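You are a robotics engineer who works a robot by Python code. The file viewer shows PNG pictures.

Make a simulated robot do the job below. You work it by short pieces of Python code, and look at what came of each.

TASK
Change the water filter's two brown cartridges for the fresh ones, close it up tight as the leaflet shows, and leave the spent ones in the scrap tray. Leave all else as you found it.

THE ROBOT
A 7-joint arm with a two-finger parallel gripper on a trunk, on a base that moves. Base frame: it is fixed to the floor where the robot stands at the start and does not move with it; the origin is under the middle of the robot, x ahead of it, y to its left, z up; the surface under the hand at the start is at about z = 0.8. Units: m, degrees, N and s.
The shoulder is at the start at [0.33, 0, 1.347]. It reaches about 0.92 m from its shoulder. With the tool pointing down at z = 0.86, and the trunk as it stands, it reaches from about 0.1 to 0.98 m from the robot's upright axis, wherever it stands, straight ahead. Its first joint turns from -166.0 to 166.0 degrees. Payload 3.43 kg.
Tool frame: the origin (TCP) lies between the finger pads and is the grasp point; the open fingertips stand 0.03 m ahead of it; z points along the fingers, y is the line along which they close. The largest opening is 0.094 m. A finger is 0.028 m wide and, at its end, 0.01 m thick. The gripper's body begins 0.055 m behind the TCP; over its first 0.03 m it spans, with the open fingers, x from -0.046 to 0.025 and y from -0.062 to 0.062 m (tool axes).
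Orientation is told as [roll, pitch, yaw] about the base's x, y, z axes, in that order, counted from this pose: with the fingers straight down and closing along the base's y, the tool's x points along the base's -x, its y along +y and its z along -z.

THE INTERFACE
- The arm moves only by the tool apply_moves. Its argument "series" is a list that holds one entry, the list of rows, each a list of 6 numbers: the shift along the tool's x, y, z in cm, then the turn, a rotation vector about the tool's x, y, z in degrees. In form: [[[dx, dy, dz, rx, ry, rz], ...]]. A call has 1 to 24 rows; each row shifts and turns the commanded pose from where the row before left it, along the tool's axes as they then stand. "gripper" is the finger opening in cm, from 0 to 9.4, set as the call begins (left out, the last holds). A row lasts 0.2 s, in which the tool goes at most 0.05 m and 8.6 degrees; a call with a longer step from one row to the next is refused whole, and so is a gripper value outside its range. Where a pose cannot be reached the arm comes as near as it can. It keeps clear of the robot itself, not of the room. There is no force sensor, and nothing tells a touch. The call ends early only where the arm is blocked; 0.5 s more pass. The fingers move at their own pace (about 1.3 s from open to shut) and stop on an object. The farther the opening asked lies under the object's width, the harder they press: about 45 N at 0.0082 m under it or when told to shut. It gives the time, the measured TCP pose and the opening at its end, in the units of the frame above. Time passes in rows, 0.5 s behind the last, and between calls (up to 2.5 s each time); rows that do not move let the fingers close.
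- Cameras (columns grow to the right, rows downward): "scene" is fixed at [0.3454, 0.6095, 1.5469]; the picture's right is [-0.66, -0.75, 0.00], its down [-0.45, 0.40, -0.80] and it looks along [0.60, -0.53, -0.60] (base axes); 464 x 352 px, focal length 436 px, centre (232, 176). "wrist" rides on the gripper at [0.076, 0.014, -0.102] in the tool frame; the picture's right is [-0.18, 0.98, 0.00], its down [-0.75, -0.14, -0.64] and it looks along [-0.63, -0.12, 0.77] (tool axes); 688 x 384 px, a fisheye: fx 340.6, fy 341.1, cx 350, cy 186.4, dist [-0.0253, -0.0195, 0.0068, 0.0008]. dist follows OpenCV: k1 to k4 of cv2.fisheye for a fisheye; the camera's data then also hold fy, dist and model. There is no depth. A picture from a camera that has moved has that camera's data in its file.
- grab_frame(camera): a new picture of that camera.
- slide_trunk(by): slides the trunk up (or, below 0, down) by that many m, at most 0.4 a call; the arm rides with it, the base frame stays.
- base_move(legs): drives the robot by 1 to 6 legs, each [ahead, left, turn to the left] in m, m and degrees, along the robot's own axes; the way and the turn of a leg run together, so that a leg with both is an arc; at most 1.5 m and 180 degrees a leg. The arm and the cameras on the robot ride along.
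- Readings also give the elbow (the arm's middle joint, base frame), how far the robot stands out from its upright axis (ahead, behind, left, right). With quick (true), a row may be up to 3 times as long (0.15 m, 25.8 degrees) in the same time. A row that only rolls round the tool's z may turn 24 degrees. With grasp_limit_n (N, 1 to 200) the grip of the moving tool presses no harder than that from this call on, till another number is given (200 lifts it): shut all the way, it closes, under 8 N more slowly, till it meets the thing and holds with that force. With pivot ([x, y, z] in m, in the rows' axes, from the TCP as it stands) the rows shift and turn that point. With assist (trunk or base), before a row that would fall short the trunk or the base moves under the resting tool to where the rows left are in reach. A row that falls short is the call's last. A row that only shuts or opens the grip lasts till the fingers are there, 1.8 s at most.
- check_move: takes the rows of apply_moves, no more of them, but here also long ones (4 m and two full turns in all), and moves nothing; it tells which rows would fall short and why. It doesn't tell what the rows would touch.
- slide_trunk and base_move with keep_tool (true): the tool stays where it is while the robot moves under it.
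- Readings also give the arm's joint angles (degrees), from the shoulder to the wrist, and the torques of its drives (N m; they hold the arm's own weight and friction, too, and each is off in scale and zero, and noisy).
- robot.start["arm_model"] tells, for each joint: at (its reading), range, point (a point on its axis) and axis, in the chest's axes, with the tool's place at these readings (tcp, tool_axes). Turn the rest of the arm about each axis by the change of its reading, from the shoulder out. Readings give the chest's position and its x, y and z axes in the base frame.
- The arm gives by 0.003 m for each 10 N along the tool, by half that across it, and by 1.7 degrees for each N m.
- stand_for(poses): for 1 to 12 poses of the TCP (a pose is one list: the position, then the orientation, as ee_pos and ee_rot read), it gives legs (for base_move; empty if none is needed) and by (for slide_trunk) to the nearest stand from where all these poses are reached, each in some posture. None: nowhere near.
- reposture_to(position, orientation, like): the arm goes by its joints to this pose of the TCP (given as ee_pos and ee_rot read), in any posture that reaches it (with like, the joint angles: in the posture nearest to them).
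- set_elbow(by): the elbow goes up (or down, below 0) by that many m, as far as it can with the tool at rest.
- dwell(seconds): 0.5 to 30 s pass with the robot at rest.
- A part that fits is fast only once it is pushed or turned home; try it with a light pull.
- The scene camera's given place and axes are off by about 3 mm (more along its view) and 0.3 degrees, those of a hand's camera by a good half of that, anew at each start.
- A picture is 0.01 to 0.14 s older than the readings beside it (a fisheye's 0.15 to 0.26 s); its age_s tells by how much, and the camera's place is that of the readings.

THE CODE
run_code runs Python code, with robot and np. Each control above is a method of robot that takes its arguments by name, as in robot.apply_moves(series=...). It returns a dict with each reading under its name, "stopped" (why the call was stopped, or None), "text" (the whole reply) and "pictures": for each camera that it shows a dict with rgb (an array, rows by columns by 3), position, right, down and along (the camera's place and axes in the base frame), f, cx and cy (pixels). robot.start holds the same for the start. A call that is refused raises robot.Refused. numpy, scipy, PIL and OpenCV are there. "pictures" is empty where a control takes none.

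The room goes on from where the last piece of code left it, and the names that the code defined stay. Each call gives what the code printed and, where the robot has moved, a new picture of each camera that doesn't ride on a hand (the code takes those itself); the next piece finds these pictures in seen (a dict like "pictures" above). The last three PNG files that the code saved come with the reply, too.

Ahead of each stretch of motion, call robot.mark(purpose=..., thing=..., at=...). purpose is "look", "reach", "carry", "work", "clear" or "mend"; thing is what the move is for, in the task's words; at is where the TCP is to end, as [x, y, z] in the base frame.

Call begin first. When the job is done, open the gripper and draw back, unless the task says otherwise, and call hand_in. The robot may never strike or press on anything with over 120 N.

Request:
begin()

```text
The code runs in /workdir/runs/start0.
clock: 0.0
ee_pos: [0.6265, -0.2812, 1.1803]
ee_rot: [0.0, -0.1, 0.1]
finger_gap: 0.0942
joint angles: [-10.5, 84.4, 79.2, 109.8, -88.3, -102.0, -98.5]
joint torques: [-0.47, 19.33, -9.58, 1.35, -0.91, -0.04, -0.02]
elbow: [0.7008, 0.029, 1.3168]
trunk travel left (down, up): [-0.542, 0.068]
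robot x, y, heading: [-0.0037, 0.0039, -0.0]
stands out: [0.774, 0.45, 0.29, 0.345]
chest position: [0.3304, 0.0, 1.3466]
chest axes: [[1.0, 0.0, -0.0002], [0.0, 1.0, 0.0], [0.0002, 0.0, 1.0]]
at 0 s; pictures: scene
```

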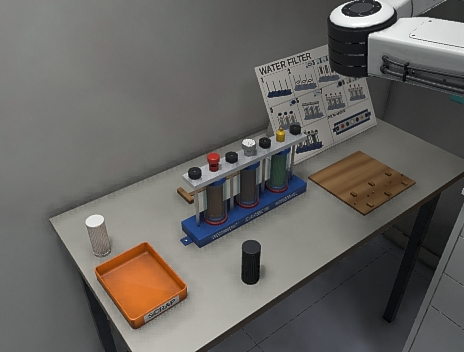

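```python
from PIL import Image
import numpy as np, cv2
print(robot.start.keys())
print(robot.start['arm_model'])
print(robot.start['text'])
r=robot.grab_frame(camera='scene'); S=r['pictures']['scene']
print({k:v for k,v in S.items() if k!='rgb'})
r=robot.grab_frame(camera='wrist'); W=r['pictures']['wrist']
print({k:v for k,v in W.items() if k!='rgb'})
Image.fromarray(S['rgb']).resize((464*3,352*3),Image.LANCZOS).save('s.png')
Image.fromarray(W['rgb']).resize((688*2,384*2),Image.LANCZOS).save('w.png')
```

```text
dict_keys(['stopped', 'text', 'clock', 'ee_pos', 'ee_rot', 'finger_gap', 'joint angles', 'joint torques', 'elbow', 'trunk travel left (down, up)', 'robot x, y, heading', 'stands out', 'chest position', 'chest axes', 'pictures', 'arm_model'])
{'at': [-10.54, 84.36, 79.21, 109.76, -88.28, -102.03, -98.51], 'range': [[-164.0, 164.0], [-66.0, 124.0], [-147.0, 147.0], [2.0, 147.0], [-164.0, 164.0], [-115.0, 115.0], [-172.0, 172.0]], 'point': [[-0.0003, 0.0, 0.1003], [-0.0003, 0.0, 0.0003], [0.1086, 0.0203, -0.0106], [0.3701, 0.0314, -0.0291], [0.3919, -0.0762, -0.0082], [0.2957, -0.283, 0.0384], [0.2957, -0.283, -0.0316]], 'axis': [[0.0002, 0.0, -1.0], [0.1829, -0.9831, 0.0], [0.9784, 0.1821, -0.098], [-0.0604, -0.2017, -0.9776], [-0.1447, -0.9673, 0.2085], [-0.989, 0.1479, -0.0001], [0.0001, 0.0, -1.0]], 'slides': [False, False, False, False, False, False, False], 'tcp': [0.2957, -0.283, -0.1666], 'tool_axes': [[-1.0, -0.0001, -0.0001], [-0.0001, 1.0, 0.0], [0.0001, 0.0, -1.0]]}
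clock: 0.0
ee_pos: [0.6265, -0.2812, 1.1803]
ee_rot: [0.0, -0.1, 0.1]
finger_gap: 0.0942
joint angles: [-10.5, 84.4, 79.2, 109.8, -88.3, -102.0, -98.5]
joint torques: [-0.47, 19.33, -9.58, 1.35, -0.91, -0.04, -0.02]
elbow: [0.7008, 0.029, 1.3168]
trunk travel left (down, up): [-0.542, 0.068]
robot x, y, heading: [-0.0037, 0.0039, -0.0]
stands out: [0.774, 0.45, 0.29, 0.345]
chest position: [0.3304, 0.0, 1.3466]
chest axes: [[1.0, 0.0, -0.0002], [0.0, 1.0, 0.0], [0.0002, 0.0, 1.0]]
{'position': array([0.3454, 0.6095, 1.5469]), 'right': array([-0.6628, -0.7488,  0.    ]), 'down': array([-0.4471,  0.3958, -0.8022]), 'along': array([ 0.6007, -0.5317, -0.5971]), 'f': 435.5, 'cx': 232.0, 'cy': 176.0, 'age_s': 0.074}
{'position': array([ 0.5505, -0.2682,  1.2825]), 'right': array([ 0.1844,  0.9828, -0.0012]), 'down': array([ 0.7544, -0.1408,  0.6412]), 'along': array([ 0.63  , -0.1192, -0.7674]), 'f': 340.6, 'cx': 350.0, 'cy': 186.4, 'fy': 341.1, 'dist': array([-0.0253, -0.0195,  0.0068,  0.0008]), 'model': 'fisheye', 'age_s': 0.232}
at 0 s; pictures: s.png, w.png
```

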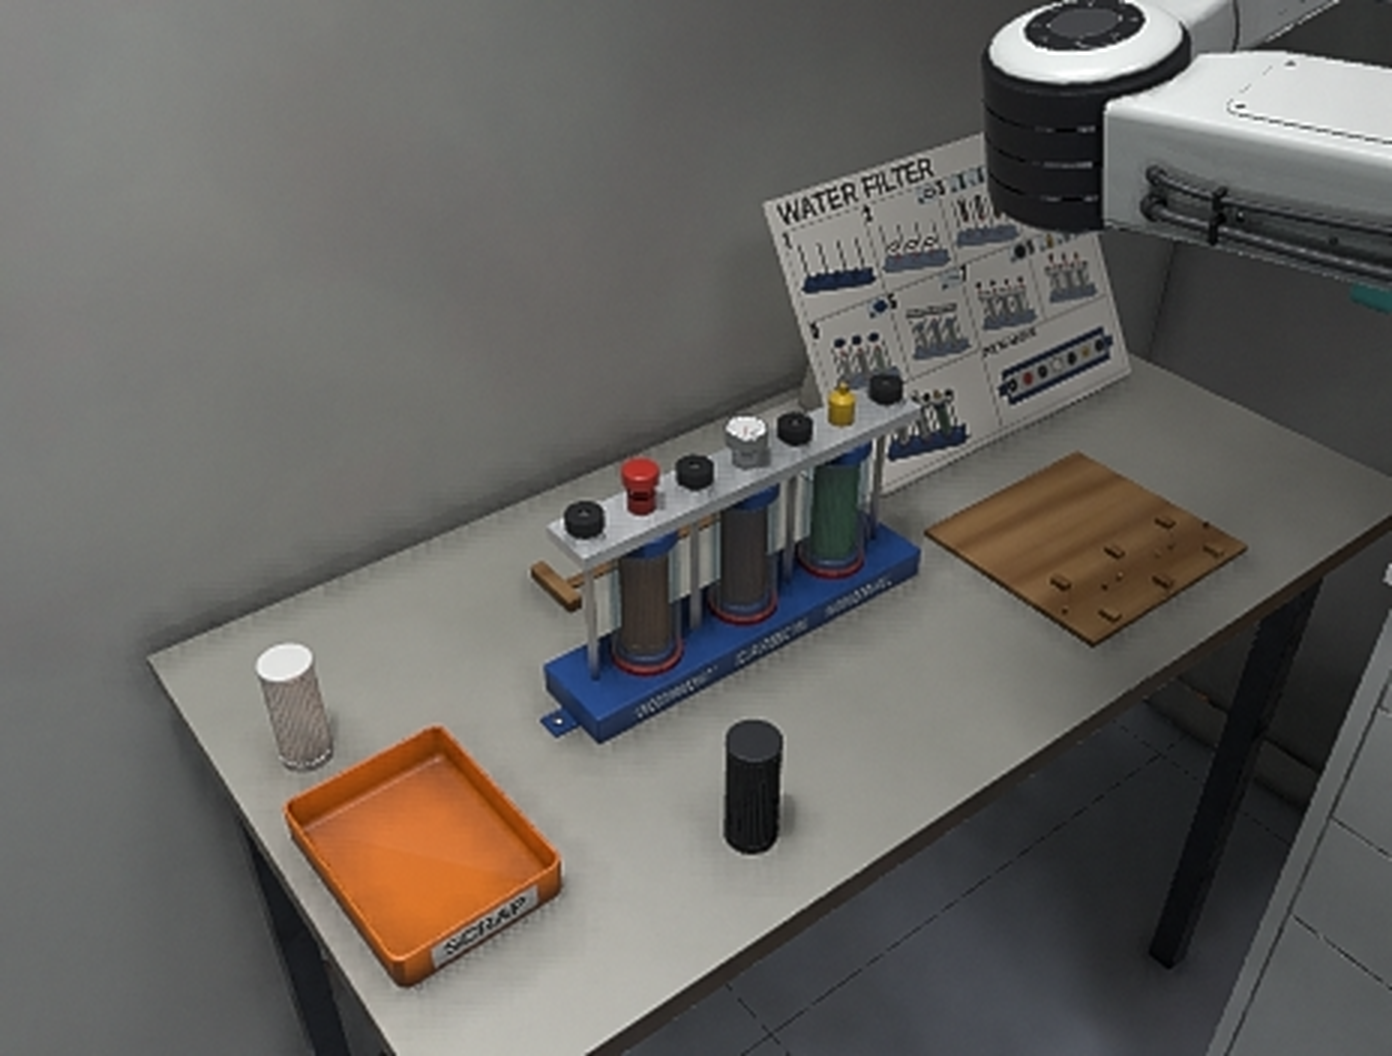

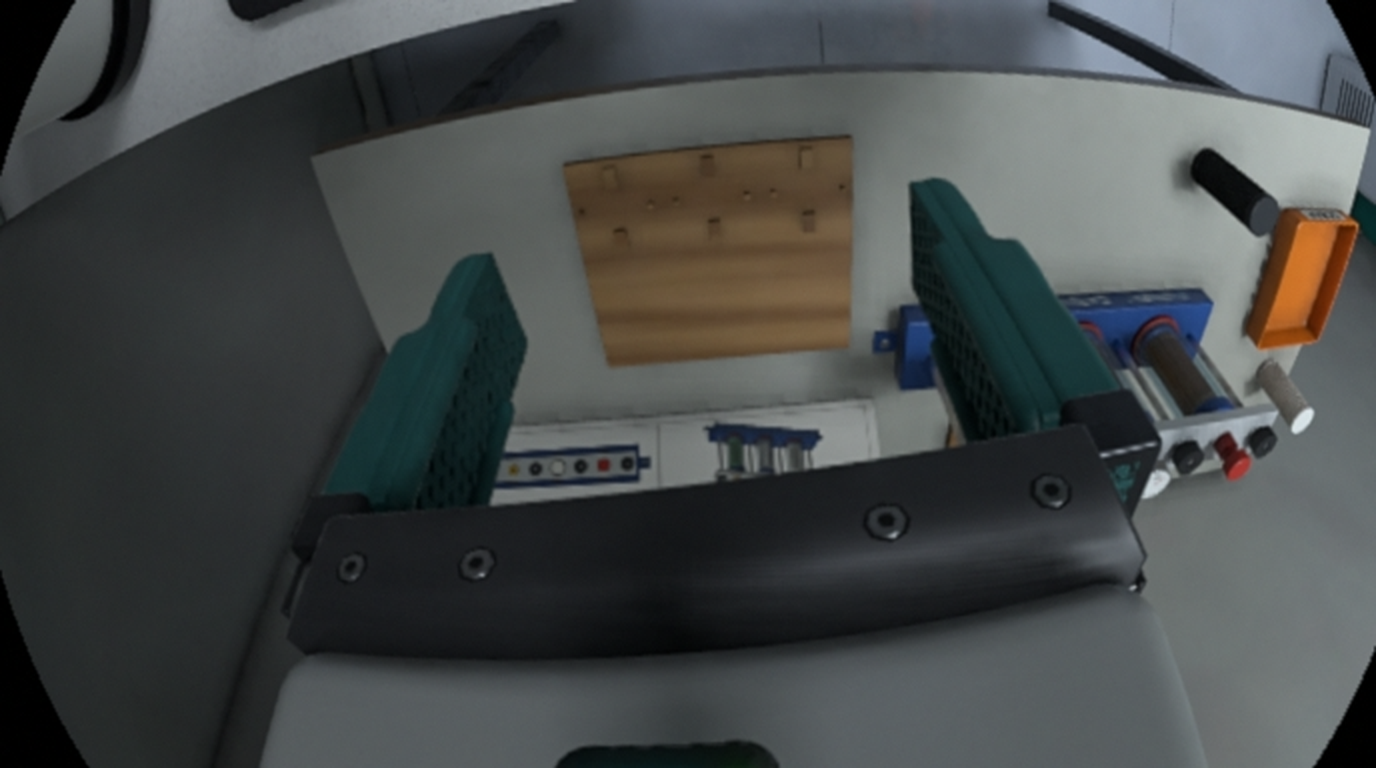

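```python
def avg(cam,n=8):
    fr=[robot.grab_frame(camera=cam)['pictures'][cam] for _ in range(n)]
    P=dict(fr[-1]); P['rgb']=np.mean([f['rgb'].astype(float) for f in fr],0).round().astype(np.uint8); return P
def crop(P,x0,y0,x1,y1,s,name,rot=False):
    im=Image.fromarray(P['rgb'][y0:y1,x0:x1]).resize(((x1-x0)*s,(y1-y0)*s),Image.BICUBIC)
    if rot: im=im.rotate(180)
    im.save(name)
S0=avg('scene',12); W0=avg('wrist',6)
crop(S0,245,35,385,175,8,'a.png')
crop(S0,165,115,320,255,8,'b.png')
crop(W0,230,50,688,260,3,'c.png',True)
```

```text
at 0 s; pictures: a.png, b.png, c.png
```

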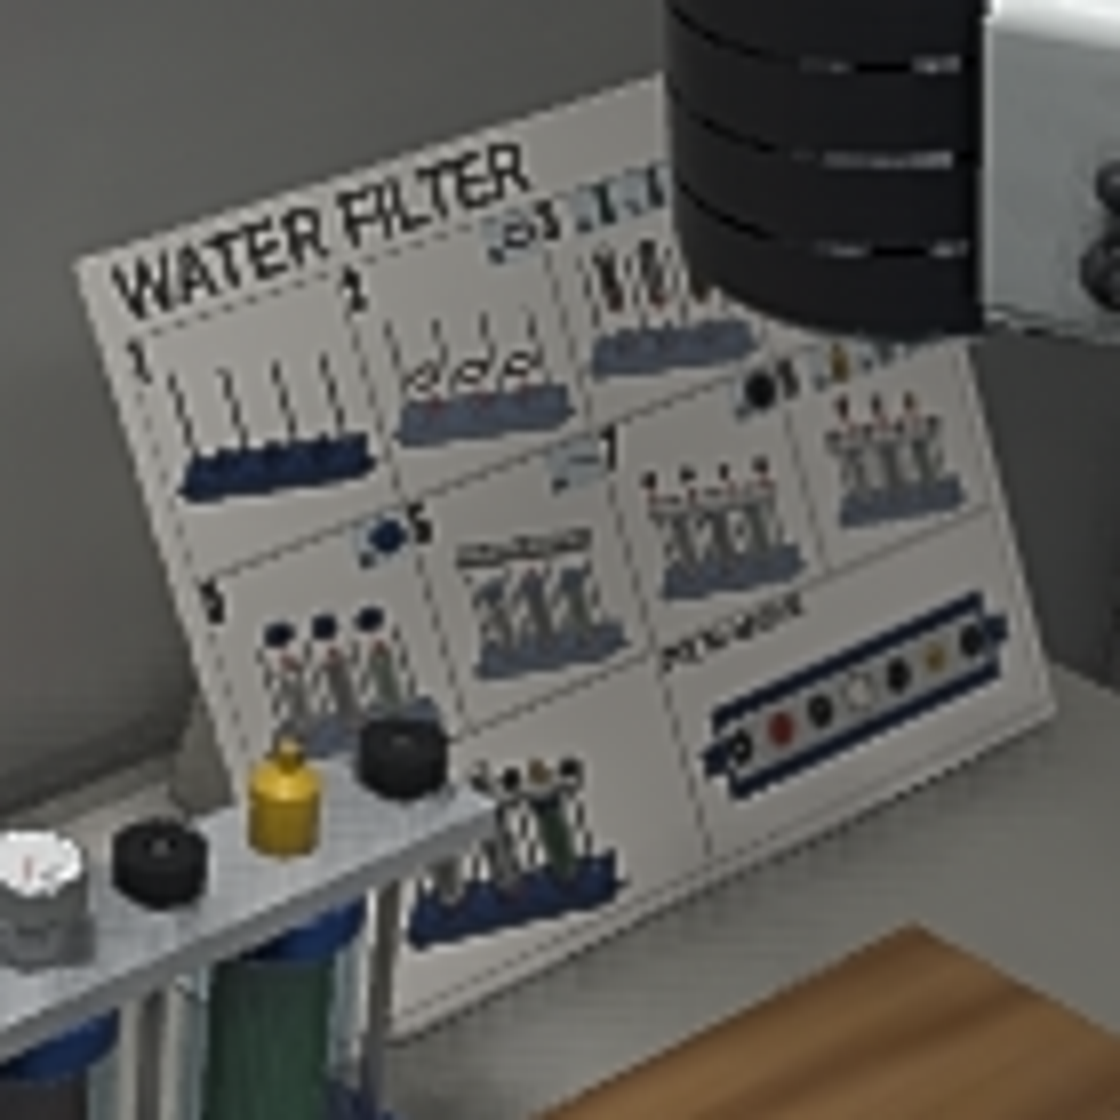

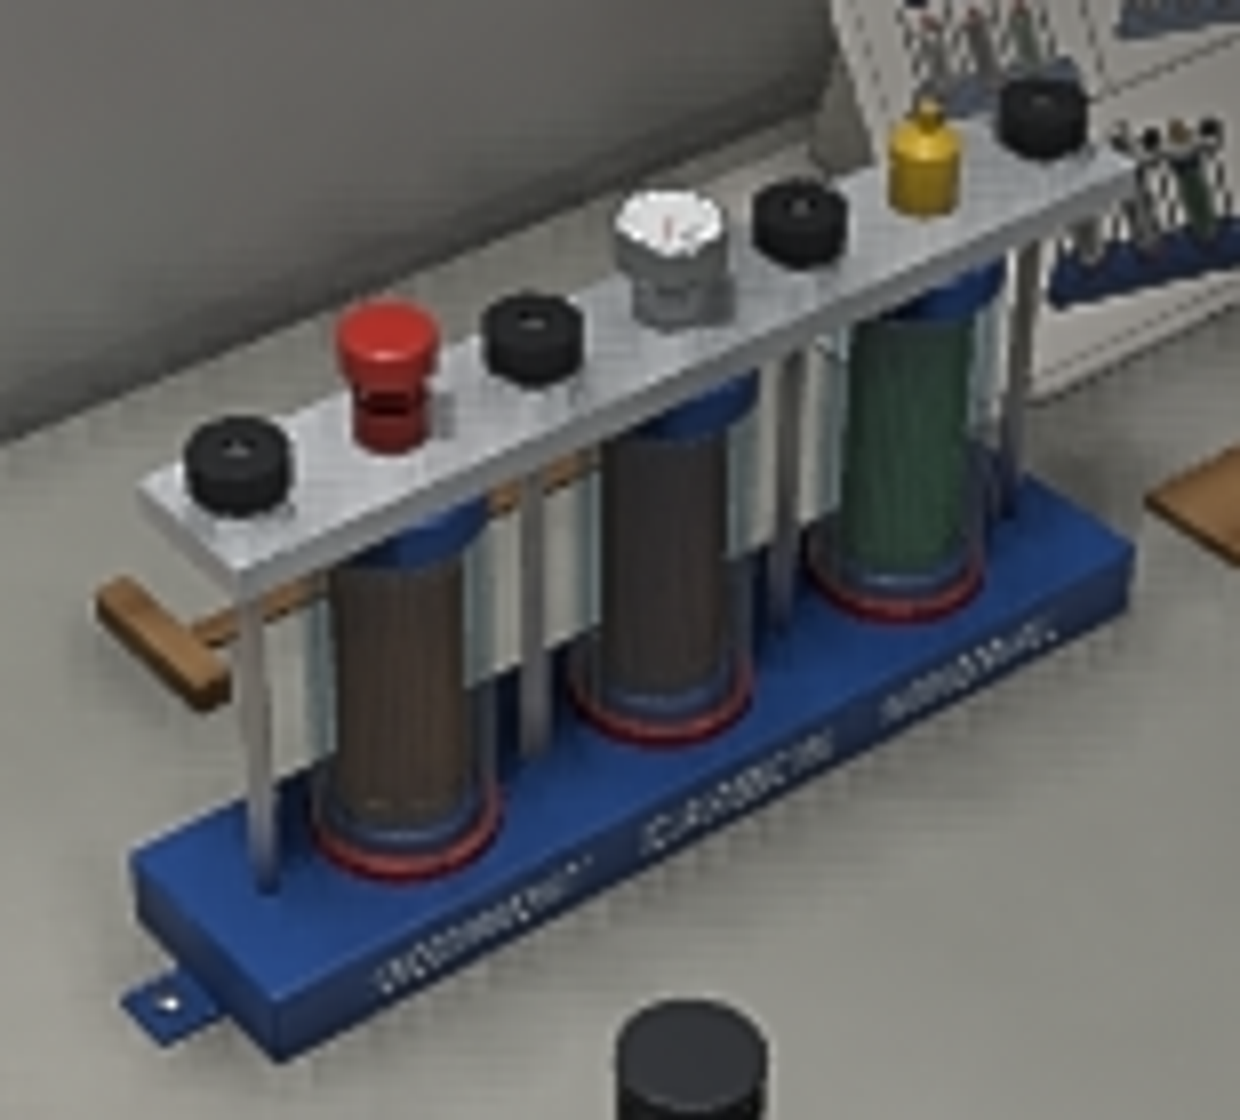

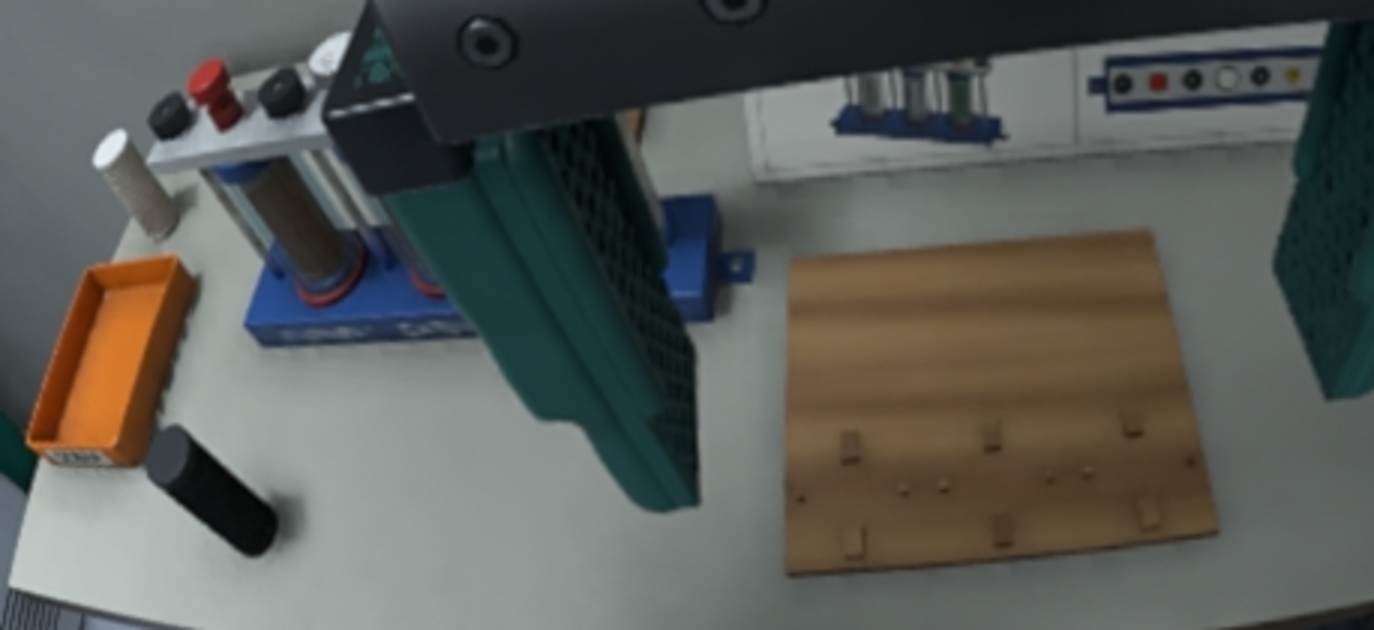

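```python
from scipy.spatial.transform import Rotation as Rot
np.set_printoptions(precision=4,suppress=True,linewidth=150)
R0=np.diag([-1.,1,-1])
def RfromE(e): return Rot.from_euler('xyz',e,degrees=True).as_matrix()@R0
def EfromR(R): return Rot.from_matrix(R@R0.T).as_euler('xyz',degrees=True)
def ray(P,u,v):
    if P.get('model')=='fisheye':
        K=np.array([[P['f'],0,P['cx']],[0,P['fy'],P['cy']],[0,0,1]])
        x=(u-P['cx'])/P['f']; y=(v-P['cy'])/P['fy']; td=np.hypot(x,y); k=P['dist']; t=td
        for _ in range(20):
            f=t*(1+k[0]*t**2+k[1]*t**4+k[2]*t**6+k[3]*t**8)-td
            t-=f/(1+3*k[0]*t**2+5*k[1]*t**4+7*k[2]*t**6+9*k[3]*t**8)
        s=np.sin(t)/max(td,1e-9); d=np.array([x*s,y*s,np.cos(t)])
    else: d=np.array([(u-P['cx'])/P['f'],(v-P['cy'])/P['f'],1])
    d=d[0]*P['right']+d[1]*P['down']+d[2]*P['along']
    return np.array(P['position']),d/np.linalg.norm(d)
def proj(P,X):
    X=np.atleast_2d(X)-P['position']; c=np.stack([X@P['right'],X@P['down'],X@P['along']],1)
    if P.get('model')=='fisheye':
        r=np.hypot(c[:,0],c[:,1]); t=np.arctan2(r,c[:,2]); k=P['dist']
        td=t*(1+k[0]*t**2+k[1]*t**4+k[2]*t**6+k[3]*t**8); s=td/np.maximum(r,1e-12)
        return np.stack([P['cx']+P['f']*c[:,0]*s,P['cy']+P['fy']*c[:,1]*s],1)
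    return np.stack([P['cx']+P['f']*c[:,0]/c[:,2],P['cy']+P['f']*c[:,1]/c[:,2]],1)
def onz(P,u,v,z):
    o,d=ray(P,u,v); return o+d*(z-o[2])/d[2]
def tri(obs):
    A=np.zeros((3,3));b=np.zeros(3);L=[]
    for P,u,v in obs:
        o,d=ray(P,u,v);M=np.eye(3)-np.outer(d,d);A+=M;b+=M@o;L.append((o,M))
    X=np.linalg.solve(A,b); return X,np.array([np.linalg.norm(M@(X-o)) for o,M in L])
def sb(x,y): return (S0,165+(x+.5)/8-.5,115+(y+.5)/8-.5)
def wc(x,y): return (W0,230+(1374-1-x+.5)/3-.5,50+(630-1-y+.5)/3-.5)
def s3(x,y): return (S0,(x+.5)/3-.5,(y+.5)/3-.5)
def w2(x,y): return (W0,(x+.5)/2-.5,(y+.5)/2-.5)
print('nut1',tri([sb(238,445),wc(170,107)]))
print('red',tri([sb(388,328),wc(208,76)]))
print('nut2',tri([sb(533,318),wc(284,84)]))
print('board FL',tri([s3(1094,643),wc(788,575)]))
print('board FR',tri([s3(1247,547),wc(1219,533)]))
print('board BL',tri([s3(924,533),wc(791,259)]))
print('board BR',tri([s3(1079,452),wc(1153,229)]))
print('black top',tri([s3(754,740),wc(167,455)]))
print('white top',tri([s3(285,662),wc(110,148)]))
print('base FL bottom',tri([sb(280,1062),wc(261,346)]))
print('base FL top',tri([sb(280,992),wc(245,326)]))
print('leaflet BL',tri([s3(882,492),wc(753,183)]))
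for n,p in dict(leafBR=(1131,373),trayFL=(405,987),trayFR=(563,885),tabBL=(147,657),baseFR=(919,575),black=(751,835),white=(305,752),woodL=(575,610),tabF1=(585,1055),tabF2=(1391,525)).items(): print(n,onz(*s3(*p),0.8))
```

```text
nut1 (array([0.9729, 0.1621, 0.9885]), array([0.0032, 0.0032]))
red (array([0.9673, 0.113 , 1.0068]), array([0.004, 0.004]))
nut2 (array([0.9651, 0.0616, 0.9886]), array([0.0039, 0.0039]))
board FL (array([ 0.7396, -0.1909,  0.8091]), array([0.0038, 0.0038]))
board FR (array([ 0.7217, -0.4043,  0.8134]), array([0.0039, 0.0039]))
board BL (array([ 0.9405, -0.206 ,  0.8046]), array([0.0033, 0.0033]))
board BR (array([ 0.9207, -0.4244,  0.8098]), array([0.0044, 0.0044]))
black top (array([0.7908, 0.1612, 0.8947]), array([0.0024, 0.0024]))
white top (array([1.0785, 0.3642, 0.8922]), array([0.0027, 0.0027]))
base FL bottom (array([0.9321, 0.1897, 0.8013]), array([0.0029, 0.0029]))
base FL top (array([0.9321, 0.1876, 0.8271]), array([0.0041, 0.0041]))
leaflet BL (array([ 0.9808, -0.1892,  0.836 ]), array([0.0056, 0.0056]))
leafBR [ 0.9919 -0.6237  0.8   ]
trayFL [0.8489 0.4177 0.8   ]
trayFR [0.8461 0.2917 0.8   ]
tabBL [1.2694 0.4131 0.8   ]
baseFR [ 0.9095 -0.1609  0.8   ]
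black [0.7913 0.1624 0.8   ]
white [1.0813 0.3658 0.8   ]
woodL [1.0785 0.1046 0.8   ]
tabF1 [0.733  0.3593 0.8   ]
tabF2 [ 0.6594 -0.5595  0.8   ]
at 0 s; pictures: none, as the robot has not moved
```

```python
for p in [(1391,570),(1215,1055),(1300,810)]:
    o,d=ray(*s3(*p)); print(d,np.degrees(np.arctan2(d[1],d[0])),onz(*s3(*p),0),onz(*s3(*p),.8))
for p in [(570,2),(250,100),(0,225),(140,50),(260,15)]:
    o,d=ray(*w2(*p)); print(d,onz(*w2(*p),0),onz(*w2(*p),.8))
for p in [(313,157),(800,70),(1370,127)]: print('edge',onz(*w2(*p),.8))
print('leg',onz(*s3(1165,965),0))
poses=[[0.97,0.16,1.0,0,0,0],[0.95,-0.14,1.0,0,0,0],[1.08,0.365,0.87,0,0,0],[0.92,0.36,0.87,0,0,0],[0.76,-0.3,0.83,0,0,0],[0.9,-0.4,0.83,0,0,0],[0.96,0.11,1.15,0,0,0],[0.79,0.16,0.87,0,0,0]]
print(robot.stand_for(poses=poses)['text'])
crop(S0,330,130,464,352,5,'a.png')
```

```text
[ 0.2071 -0.8095 -0.5493] -75.6503017820507 [ 0.9286 -1.6701  0.    ] [ 0.627  -0.4912  0.8   ]
[ 0.1375 -0.5826 -0.801 ] -76.72351696168002 [ 0.6109 -0.5157  0.    ] [0.4736 0.0662 0.8   ]
[ 0.177  -0.7059 -0.6858] -75.92375408697542 [ 0.7446 -0.9827  0.    ] [ 0.5382 -0.1593  0.8   ]
[ 0.1003 -0.206  -0.9734] [ 0.6826 -0.5397  0.    ] [ 0.6002 -0.3703  0.8   ]
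[ 0.0535 -0.6293 -0.7753] [ 0.639  -1.3092  0.    ] [ 0.5838 -0.6599  0.8   ]
[-0.0149 -0.8854 -0.4645] [ 0.5094 -2.7128  0.    ] [ 0.535  -1.1879  0.8   ]
[-0.0986 -0.717  -0.6901] [ 0.3673 -1.6007  0.    ] [ 0.4816 -0.7695  0.8   ]
[-0.0538 -0.587  -0.8078] [ 0.4651 -1.2002  0.    ] [ 0.5184 -0.6188  0.8   ]
edge [ 0.6554 -0.6187  0.8   ]
edge [ 0.6823 -0.2211  0.8   ]
edge [0.7356 0.4443 0.8   ]
leg [ 0.7283 -0.5851  0.    ]
legs: [[0.3, 0.075, 0.0]]
by: -0.1
at 0 s; pictures: scene, a.png
```

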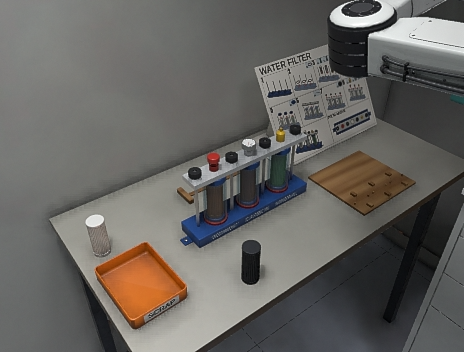

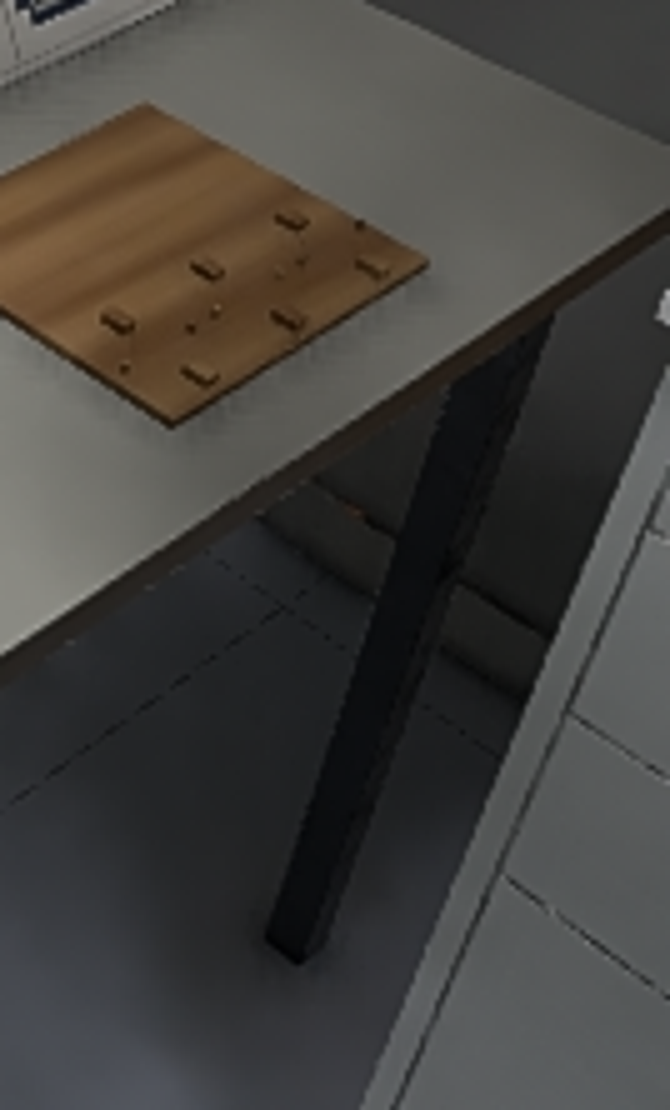

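```python
BL=onz(*s3(882,492),.8); BR=onz(*s3(1131,373),.8); print(BL,BR,np.linalg.norm(BL-BR))
e=(BR-BL)/np.linalg.norm(BR-BL); o,d=ray(*s3(765,203)); t=((BL-o)@e)/(d@e); TL=o+d*t; print(TL,np.linalg.norm(TL-BL))
print('left leg',onz(*w2(1053,8),0),'right leg',onz(*w2(550,25),0))
AM=robot.start['arm_model']; q0=np.array(AM['at']); 
def fk(q):
    p=np.array(AM['tcp']); R=np.array(AM['tool_axes']).T; el=np.array(AM['point'][3]); wr=np.array(AM['point'][5])
    for i in range(6,-1,-1):
        a=np.array(AM['axis'][i]);a/=np.linalg.norm(a); c=np.array(AM['point'][i]); M=Rot.from_rotvec(a*np.radians(q[i]-q0[i])).as_matrix()
        p=c+M@(p-c); R=M@R
        if i<3: el=c+M@(el-c)
        if i<5: wr=c+M@(wr-c)
    return p,R,el,wr
print(fk(q0))
def rect(P,O,ex,ey,w,h,res,name=None):
    xs,ys=np.meshgrid(np.arange(int(w/res))*res,np.arange(int(h/res))*res)
    X=O+xs[...,None]*ex+ys[...,None]*ey
    uv=proj(P,X.reshape(-1,3)).reshape(*xs.shape,2).astype(np.float32)
    im=cv2.remap(P['rgb'],uv[...,0],uv[...,1],cv2.INTER_CUBIC)
    if name: Image.fromarray(im).save(name)
    return im
dn=(BL-TL)/np.linalg.norm(BL-TL)
rect(S0,TL-0.01*e-0.01*dn,e,dn,.44,.33,.0004,'a.png');
```

```text
[ 1.0209 -0.2344  0.8   ] [ 0.9919 -0.6237  0.8   ] 0.39040811213792426
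[ 1.2144 -0.2488  1.038 ] 0.30701603430146435
left leg [0.802 0.397 0.   ] right leg [ 0.7175 -0.5879  0.    ]
(array([ 0.2957, -0.283 , -0.1666]), array([[-1.    , -0.0001,  0.0001],
       [-0.0001,  1.    ,  0.    ],
       [-0.0001,  0.    , -1.    ]]), array([ 0.3701,  0.0314, -0.0291]), array([ 0.2957, -0.283 ,  0.0384]))
at 0 s; pictures: a.png
```

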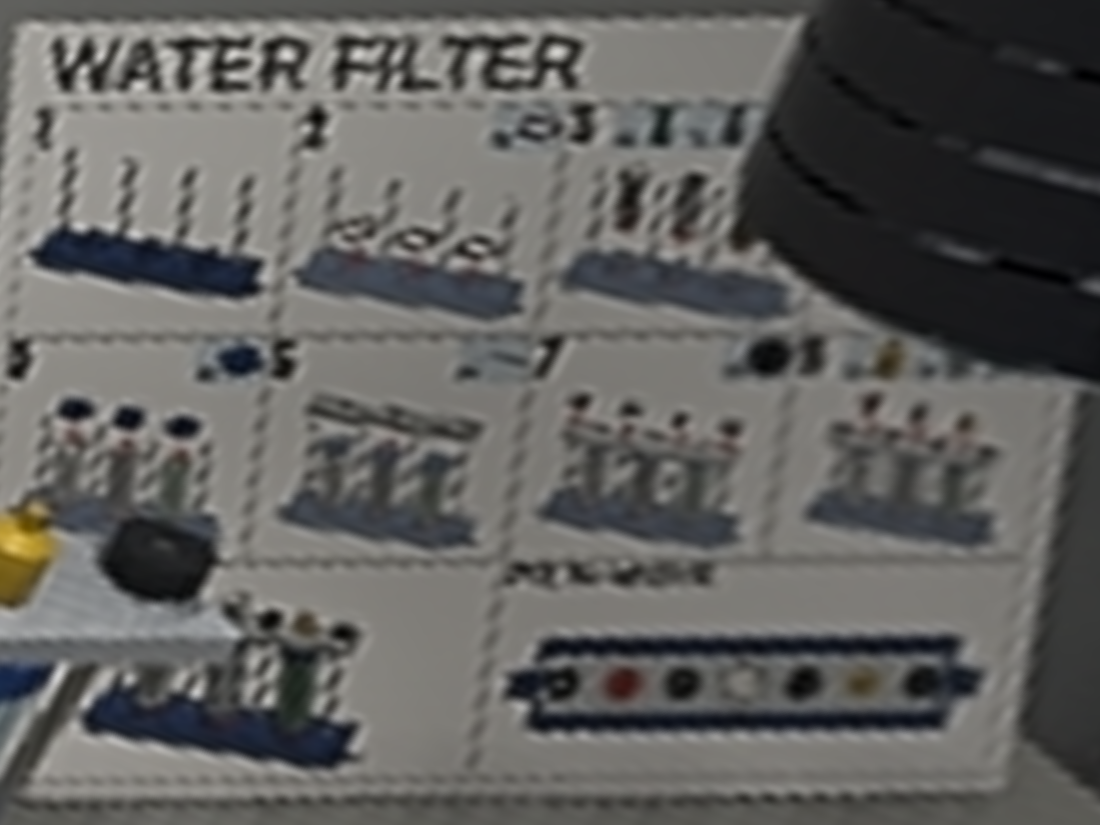

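```python
robot.mark(purpose='reach',thing='water filter',at=[0.877,-0.24,1.18])
r=robot.base_move(legs=[[0.25,0.04,0]]); print(r['text'])
W1=avg('wrist',4)
def show(P,name='w.png',s=2,rot=True):
    im=Image.fromarray(P['rgb']).resize((P['rgb'].shape[1]*s,P['rgb'].shape[0]*s),Image.BICUBIC)
    if rot: im=im.rotate(180)
    im.save(name)
show(W1)
```

```text
clock: 2.6
ee_pos: [0.8782, -0.2436, 1.1803]
ee_rot: [0.0, 0.0, 0.1]
finger_gap: 0.0942
joint angles: [-10.6, 84.3, 79.2, 109.8, -88.3, -102.0, -98.5]
joint torques: [-0.29, 19.37, -9.86, 2.11, -1.04, 0.07, 0.0]
elbow: [0.952, 0.0701, 1.3197]
trunk travel left (down, up): [-0.542, 0.068]
robot x, y, heading: [0.2504, 0.0416, 0.1]
stands out: [0.775, 0.449, 0.313, 0.345]
chest position: [0.5831, 0.0397, 1.348]
chest axes: [[1.0, -0.0002, -0.0006], [0.0002, 1.0, -0.0001], [0.0006, 0.0001, 1.0]]
at 3 s; pictures: scene, w.png
```

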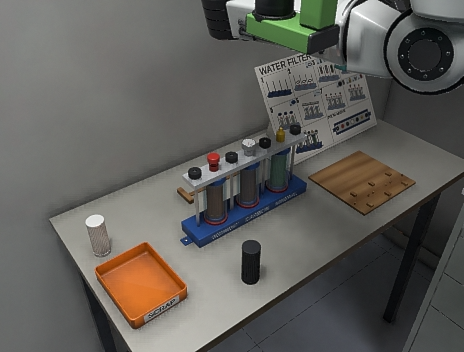

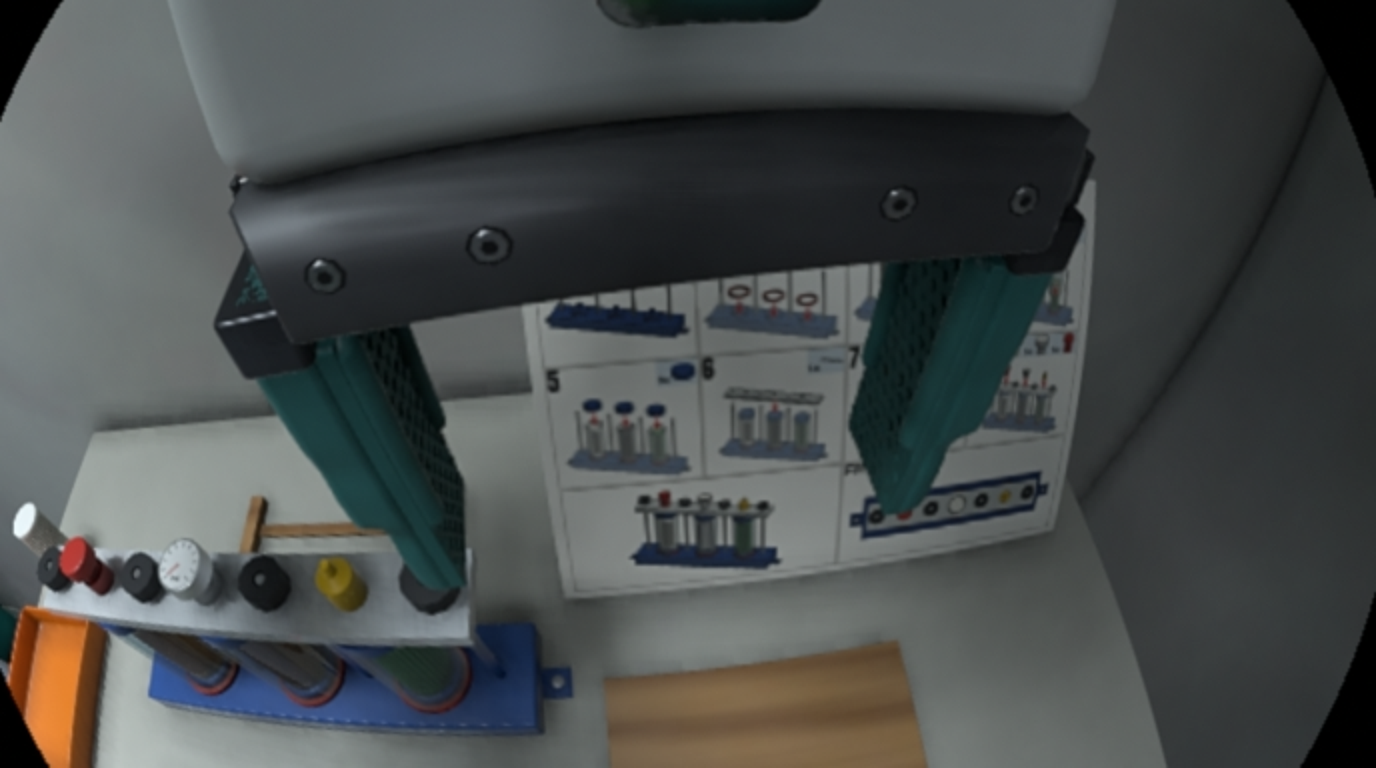

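```python
def wr(P,x,y,s=2): return (P,687-((x+.5)/s-.5),383-((y+.5)/s-.5))
print('BL',onz(*wr(W1,565,599),.8),tri([wr(W1,565,599),wc(753,183)]))
print('BR',onz(*wr(W1,1054,531),.8),tri([wr(W1,1054,531),s3(1131,373)]))
print('boardBL',tri([wr(W1,604,678),wc(791,259)]),tri([wr(W1,604,678),s3(924,533)]))
print('boardBR',tri([wr(W1,897,643),wc(1153,229)]))
print('nut2',tri([wr(W1,136,574),wc(284,84)]),tri([wr(W1,136,574),sb(533,318)]))
print('nut3',tri([wr(W1,259,577),sb(800,206)]))
print('yellow tip',tri([wr(W1,330,565),sb(928,104)]))
print('gauge',tri([wr(W1,180,569),sb(670,222)]))
print('red',tri([wr(W1,75,557),sb(388,328)]),tri([wr(W1,75,557),wc(208,76)]))
BL=onz(*wr(W1,565,599),.8);BR=onz(*wr(W1,1054,531),.8)
e=(BR-BL)/np.linalg.norm(BR-BL); o,d=ray(*s3(765,203)); t=((BL-o)@e)/(d@e); TL=o+d*t; print(TL,np.linalg.norm(TL-BL))
dn=(BL-TL)/np.linalg.norm(BL-TL); print(dn)
rect(W1,TL-0.01*e-0.01*dn,e,dn,.46,.33,.0004,'a.png');
crop(W1,440,0,688,150,5,'b.png',True)
```

```text
BL [ 1.0134 -0.1844  0.8   ] (array([ 1.0183, -0.1823,  0.7884]), array([0.001, 0.001]))
BR [ 0.9795 -0.6076  0.8   ] (array([ 0.9731, -0.5908,  0.8204]), array([0.0014, 0.0014]))
boardBL (array([ 0.9489, -0.2043,  0.789 ]), array([0.0001, 0.0001])) (array([ 0.9432, -0.2055,  0.8072]), array([0.0004, 0.0004]))
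boardBR (array([ 0.9269, -0.428 ,  0.7941]), array([0.0008, 0.0008]))
nut2 (array([0.9676, 0.0677, 0.9835]), array([0.0023, 0.0023])) (array([0.9646, 0.0628, 0.9926]), array([0.0013, 0.0013]))
nut3 (array([ 0.9573, -0.0365,  0.9932]), array([0.0004, 0.0004]))
yellow tip (array([ 0.9541, -0.0884,  1.0086]), array([0.0016, 0.0016]))
gauge (array([0.9598, 0.0135, 1.006 ]), array([0.0019, 0.0019]))
red (array([0.9693, 0.1117, 1.0083]), array([0.0016, 0.0016])) (array([0.9733, 0.1215, 0.9984]), array([0.0005, 0.0005]))
[ 1.1611 -0.1962  1.0692] 0.3072801322298303
[-0.4808  0.0385 -0.876 ]
at 3 s; pictures: a.png, b.png
```

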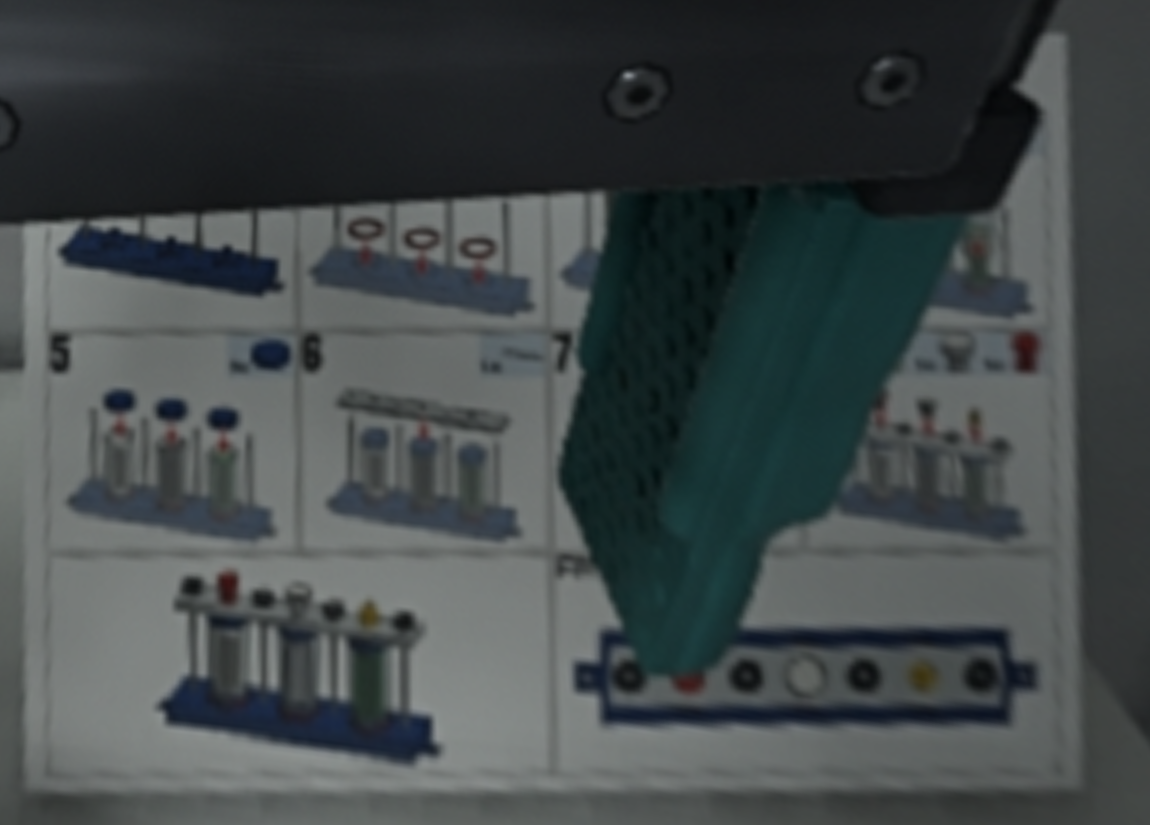

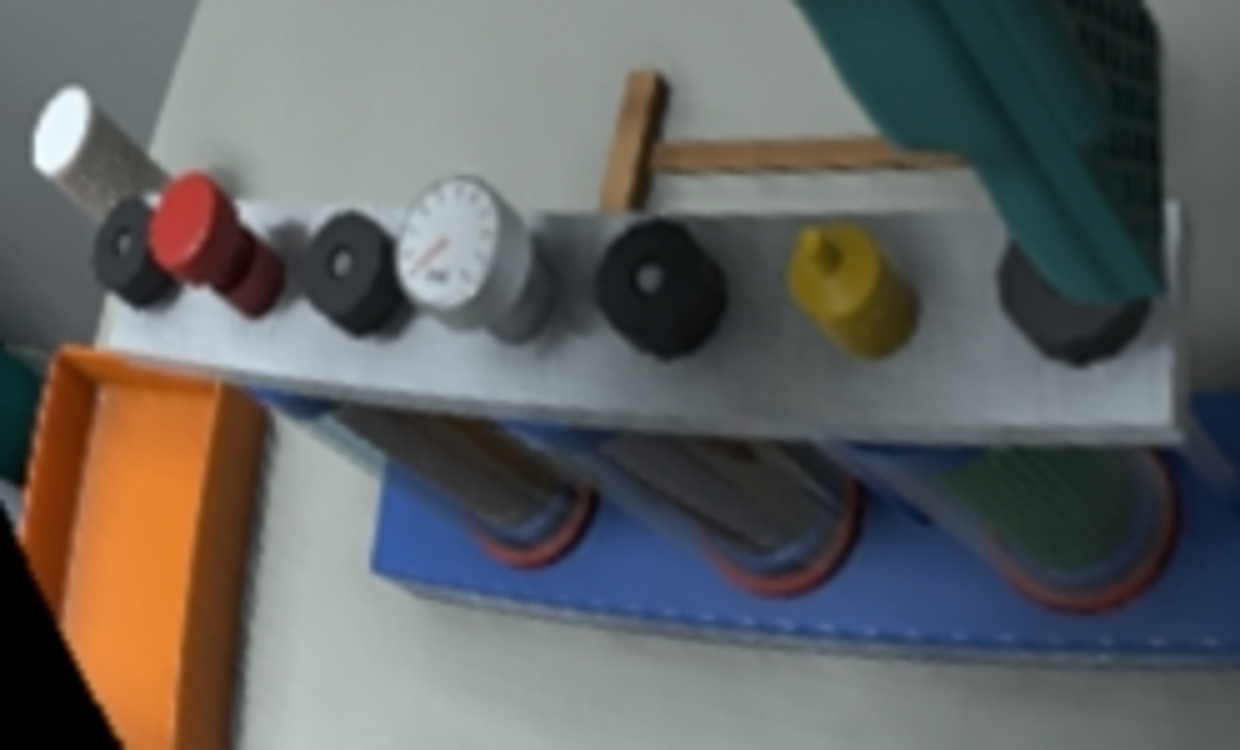

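```python
from scipy.spatial.transform import Slerp
LAST=r; CMD=[np.array(r['ee_pos']),RfromE(r['ee_rot'])]
CAMP=np.array([0.076,0.014,-0.102])
Rt=RfromE(r['ee_rot']); RC=Rt.T@np.stack([W1['right'],W1['down'],W1['along']],1); CAMP=Rt.T@(W1['position']-np.array(r['ee_pos'])); print(RC,CAMP)
def plan(wps,v=0.04,w=7.5,wz=20,start=None,ease=True):
    # waypoints (p,R) -> list of absolute poses, one per row
    p,R=start if start else CMD; out=[]
    for wp in wps:
        p1=np.array(wp[0],float); R1=wp[1] if wp[1] is not None else R; vv=wp[2] if len(wp)>2 else v
        rv=Rot.from_matrix(R.T@R1).as_rotvec(); ang=np.degrees(np.linalg.norm(rv)); dist=np.linalg.norm(p1-p)
        pure=dist<1e-6 and np.linalg.norm(rv[:2])<1e-6
        n=max(1,int(np.ceil(max(dist/vv,ang/(wz if pure else w))-1e-6)))
        for i in range(1,n+1): out.append((p+(p1-p)*i/n,R@Rot.from_rotvec(rv*i/n).as_matrix()))
        p,R=p1,R1
    return out
def torows(poses,start=None):
    p,R=start if start else CMD; rows=[]
    for p1,R1 in poses:
        rows.append([float(x) for x in np.r_[R.T@(p1-p)*100,np.degrees(Rot.from_matrix(R.T@R1).as_rotvec())].round(5)]); p,R=p1,R1
    return rows
def report(r):
    e=np.array(r['ee_pos'])-CMD[0]; er=np.degrees(Rot.from_matrix(RfromE(r['ee_rot'])@CMD[1].T).as_rotvec())
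    print('t',r['clock'],'pos',r['ee_pos'],'rot',r['ee_rot'],'gap',r['finger_gap'],'err mm',(e*1000).round(1),'deg',er.round(1),'stop',r['stopped'])
    print('   q',r['joint angles'],'tq',r['joint torques'])
def run(poses,g=None,verbose=True,**kw):
    global LAST
    for i in range(0,len(poses),24):
        ch=poses[i:i+24]; a=dict(kw)
        if g is not None: a['gripper']=g
        r=robot.apply_moves(series=[torows(ch)],**a); LAST=r; CMD[0],CMD[1]=ch[-1]
        if r['stopped']: print(r['text']); break
    if verbose: report(r)
    return r
def go(wps,g=None,v=0.04,w=7.5,**kw): return run(plan(wps,v,w),g,**kw)
def chk(wps): print(robot.check_move(series=[torows([(np.array(w[0]),w[1]) for w in wps])])['text'])
def lookpose(target,campos_dir,dist,u=355,v=115,yaw=0):
    pass
nrm=np.cross(dn,e); nrm*=-np.sign(nrm[0]); print(nrm)
tgt=TL+0.31*e+0.105*dn
# tool pose that puts tgt at pixel (358,120), 0.29 m away
dtool=RC@np.array([(358-350)/340.6,np.sin((120-186.4)/341),np.cos((120-186.4)/341)]); dtool/=np.linalg.norm(dtool)
Rl=RfromE([0,-27,-4]); dw=Rl@dtool; print(dw)
cam=tgt-0.30*dw; pl=cam-Rl@CAMP; print(tgt,cam,pl)
chk([(pl,Rl)])
```

```text
[[-0.1867 -0.7539 -0.63  ]
 [ 0.9824 -0.1425 -0.1206]
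 [ 0.0012 -0.6414  0.7673]] [ 0.0761  0.0146 -0.1023]
[-0.8732  0.0699  0.4823]
[ 0.8157 -0.1249 -0.5648]
[ 1.0859 -0.5012  0.9772] [ 0.8412 -0.4637  1.1466] [ 0.9541 -0.4863  1.09  ]
every row is in reach
at 3 s; pictures: scene
```

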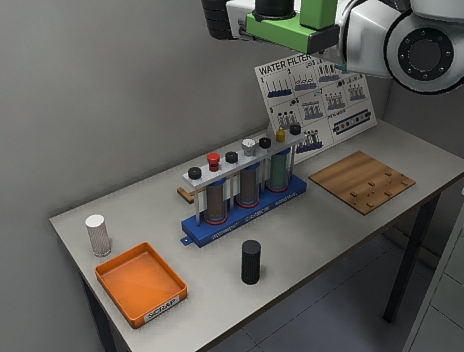

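```python
Rl=RfromE([0,-27,-14]); dw=Rl@dtool; cam=tgt-0.30*dw; pl=cam-Rl@CAMP; print(pl)
robot.mark(purpose='look',thing='leaflet',at=pl.tolist())
go([(pl,Rl)])
W2=avg('wrist',8); show(W2)
im=rect(W2,TL-0.01*e-0.01*dn,e,dn,.46,.33,.0003)
im=np.clip(im.astype(float)*1.6,0,255).astype(np.uint8); Image.fromarray(im).save('a.png')
```

```text
[ 0.9587 -0.4636  1.09  ]
t 4.4 pos [0.9577, -0.4631, 1.0901] rot [0.0, -27.1, -14.2] gap 0.0942 err mm [-1.   0.5  0.1] deg [-0.  -0.1 -0.2] stop None
   q [19.1, 87.1, 91.6, 76.5, -60.6, -84.2, -83.4] tq [-0.47, 24.24, -9.82, 2.03, -0.26, 0.11, -0.08]
at 4 s; pictures: scene, w.png, a.png
```

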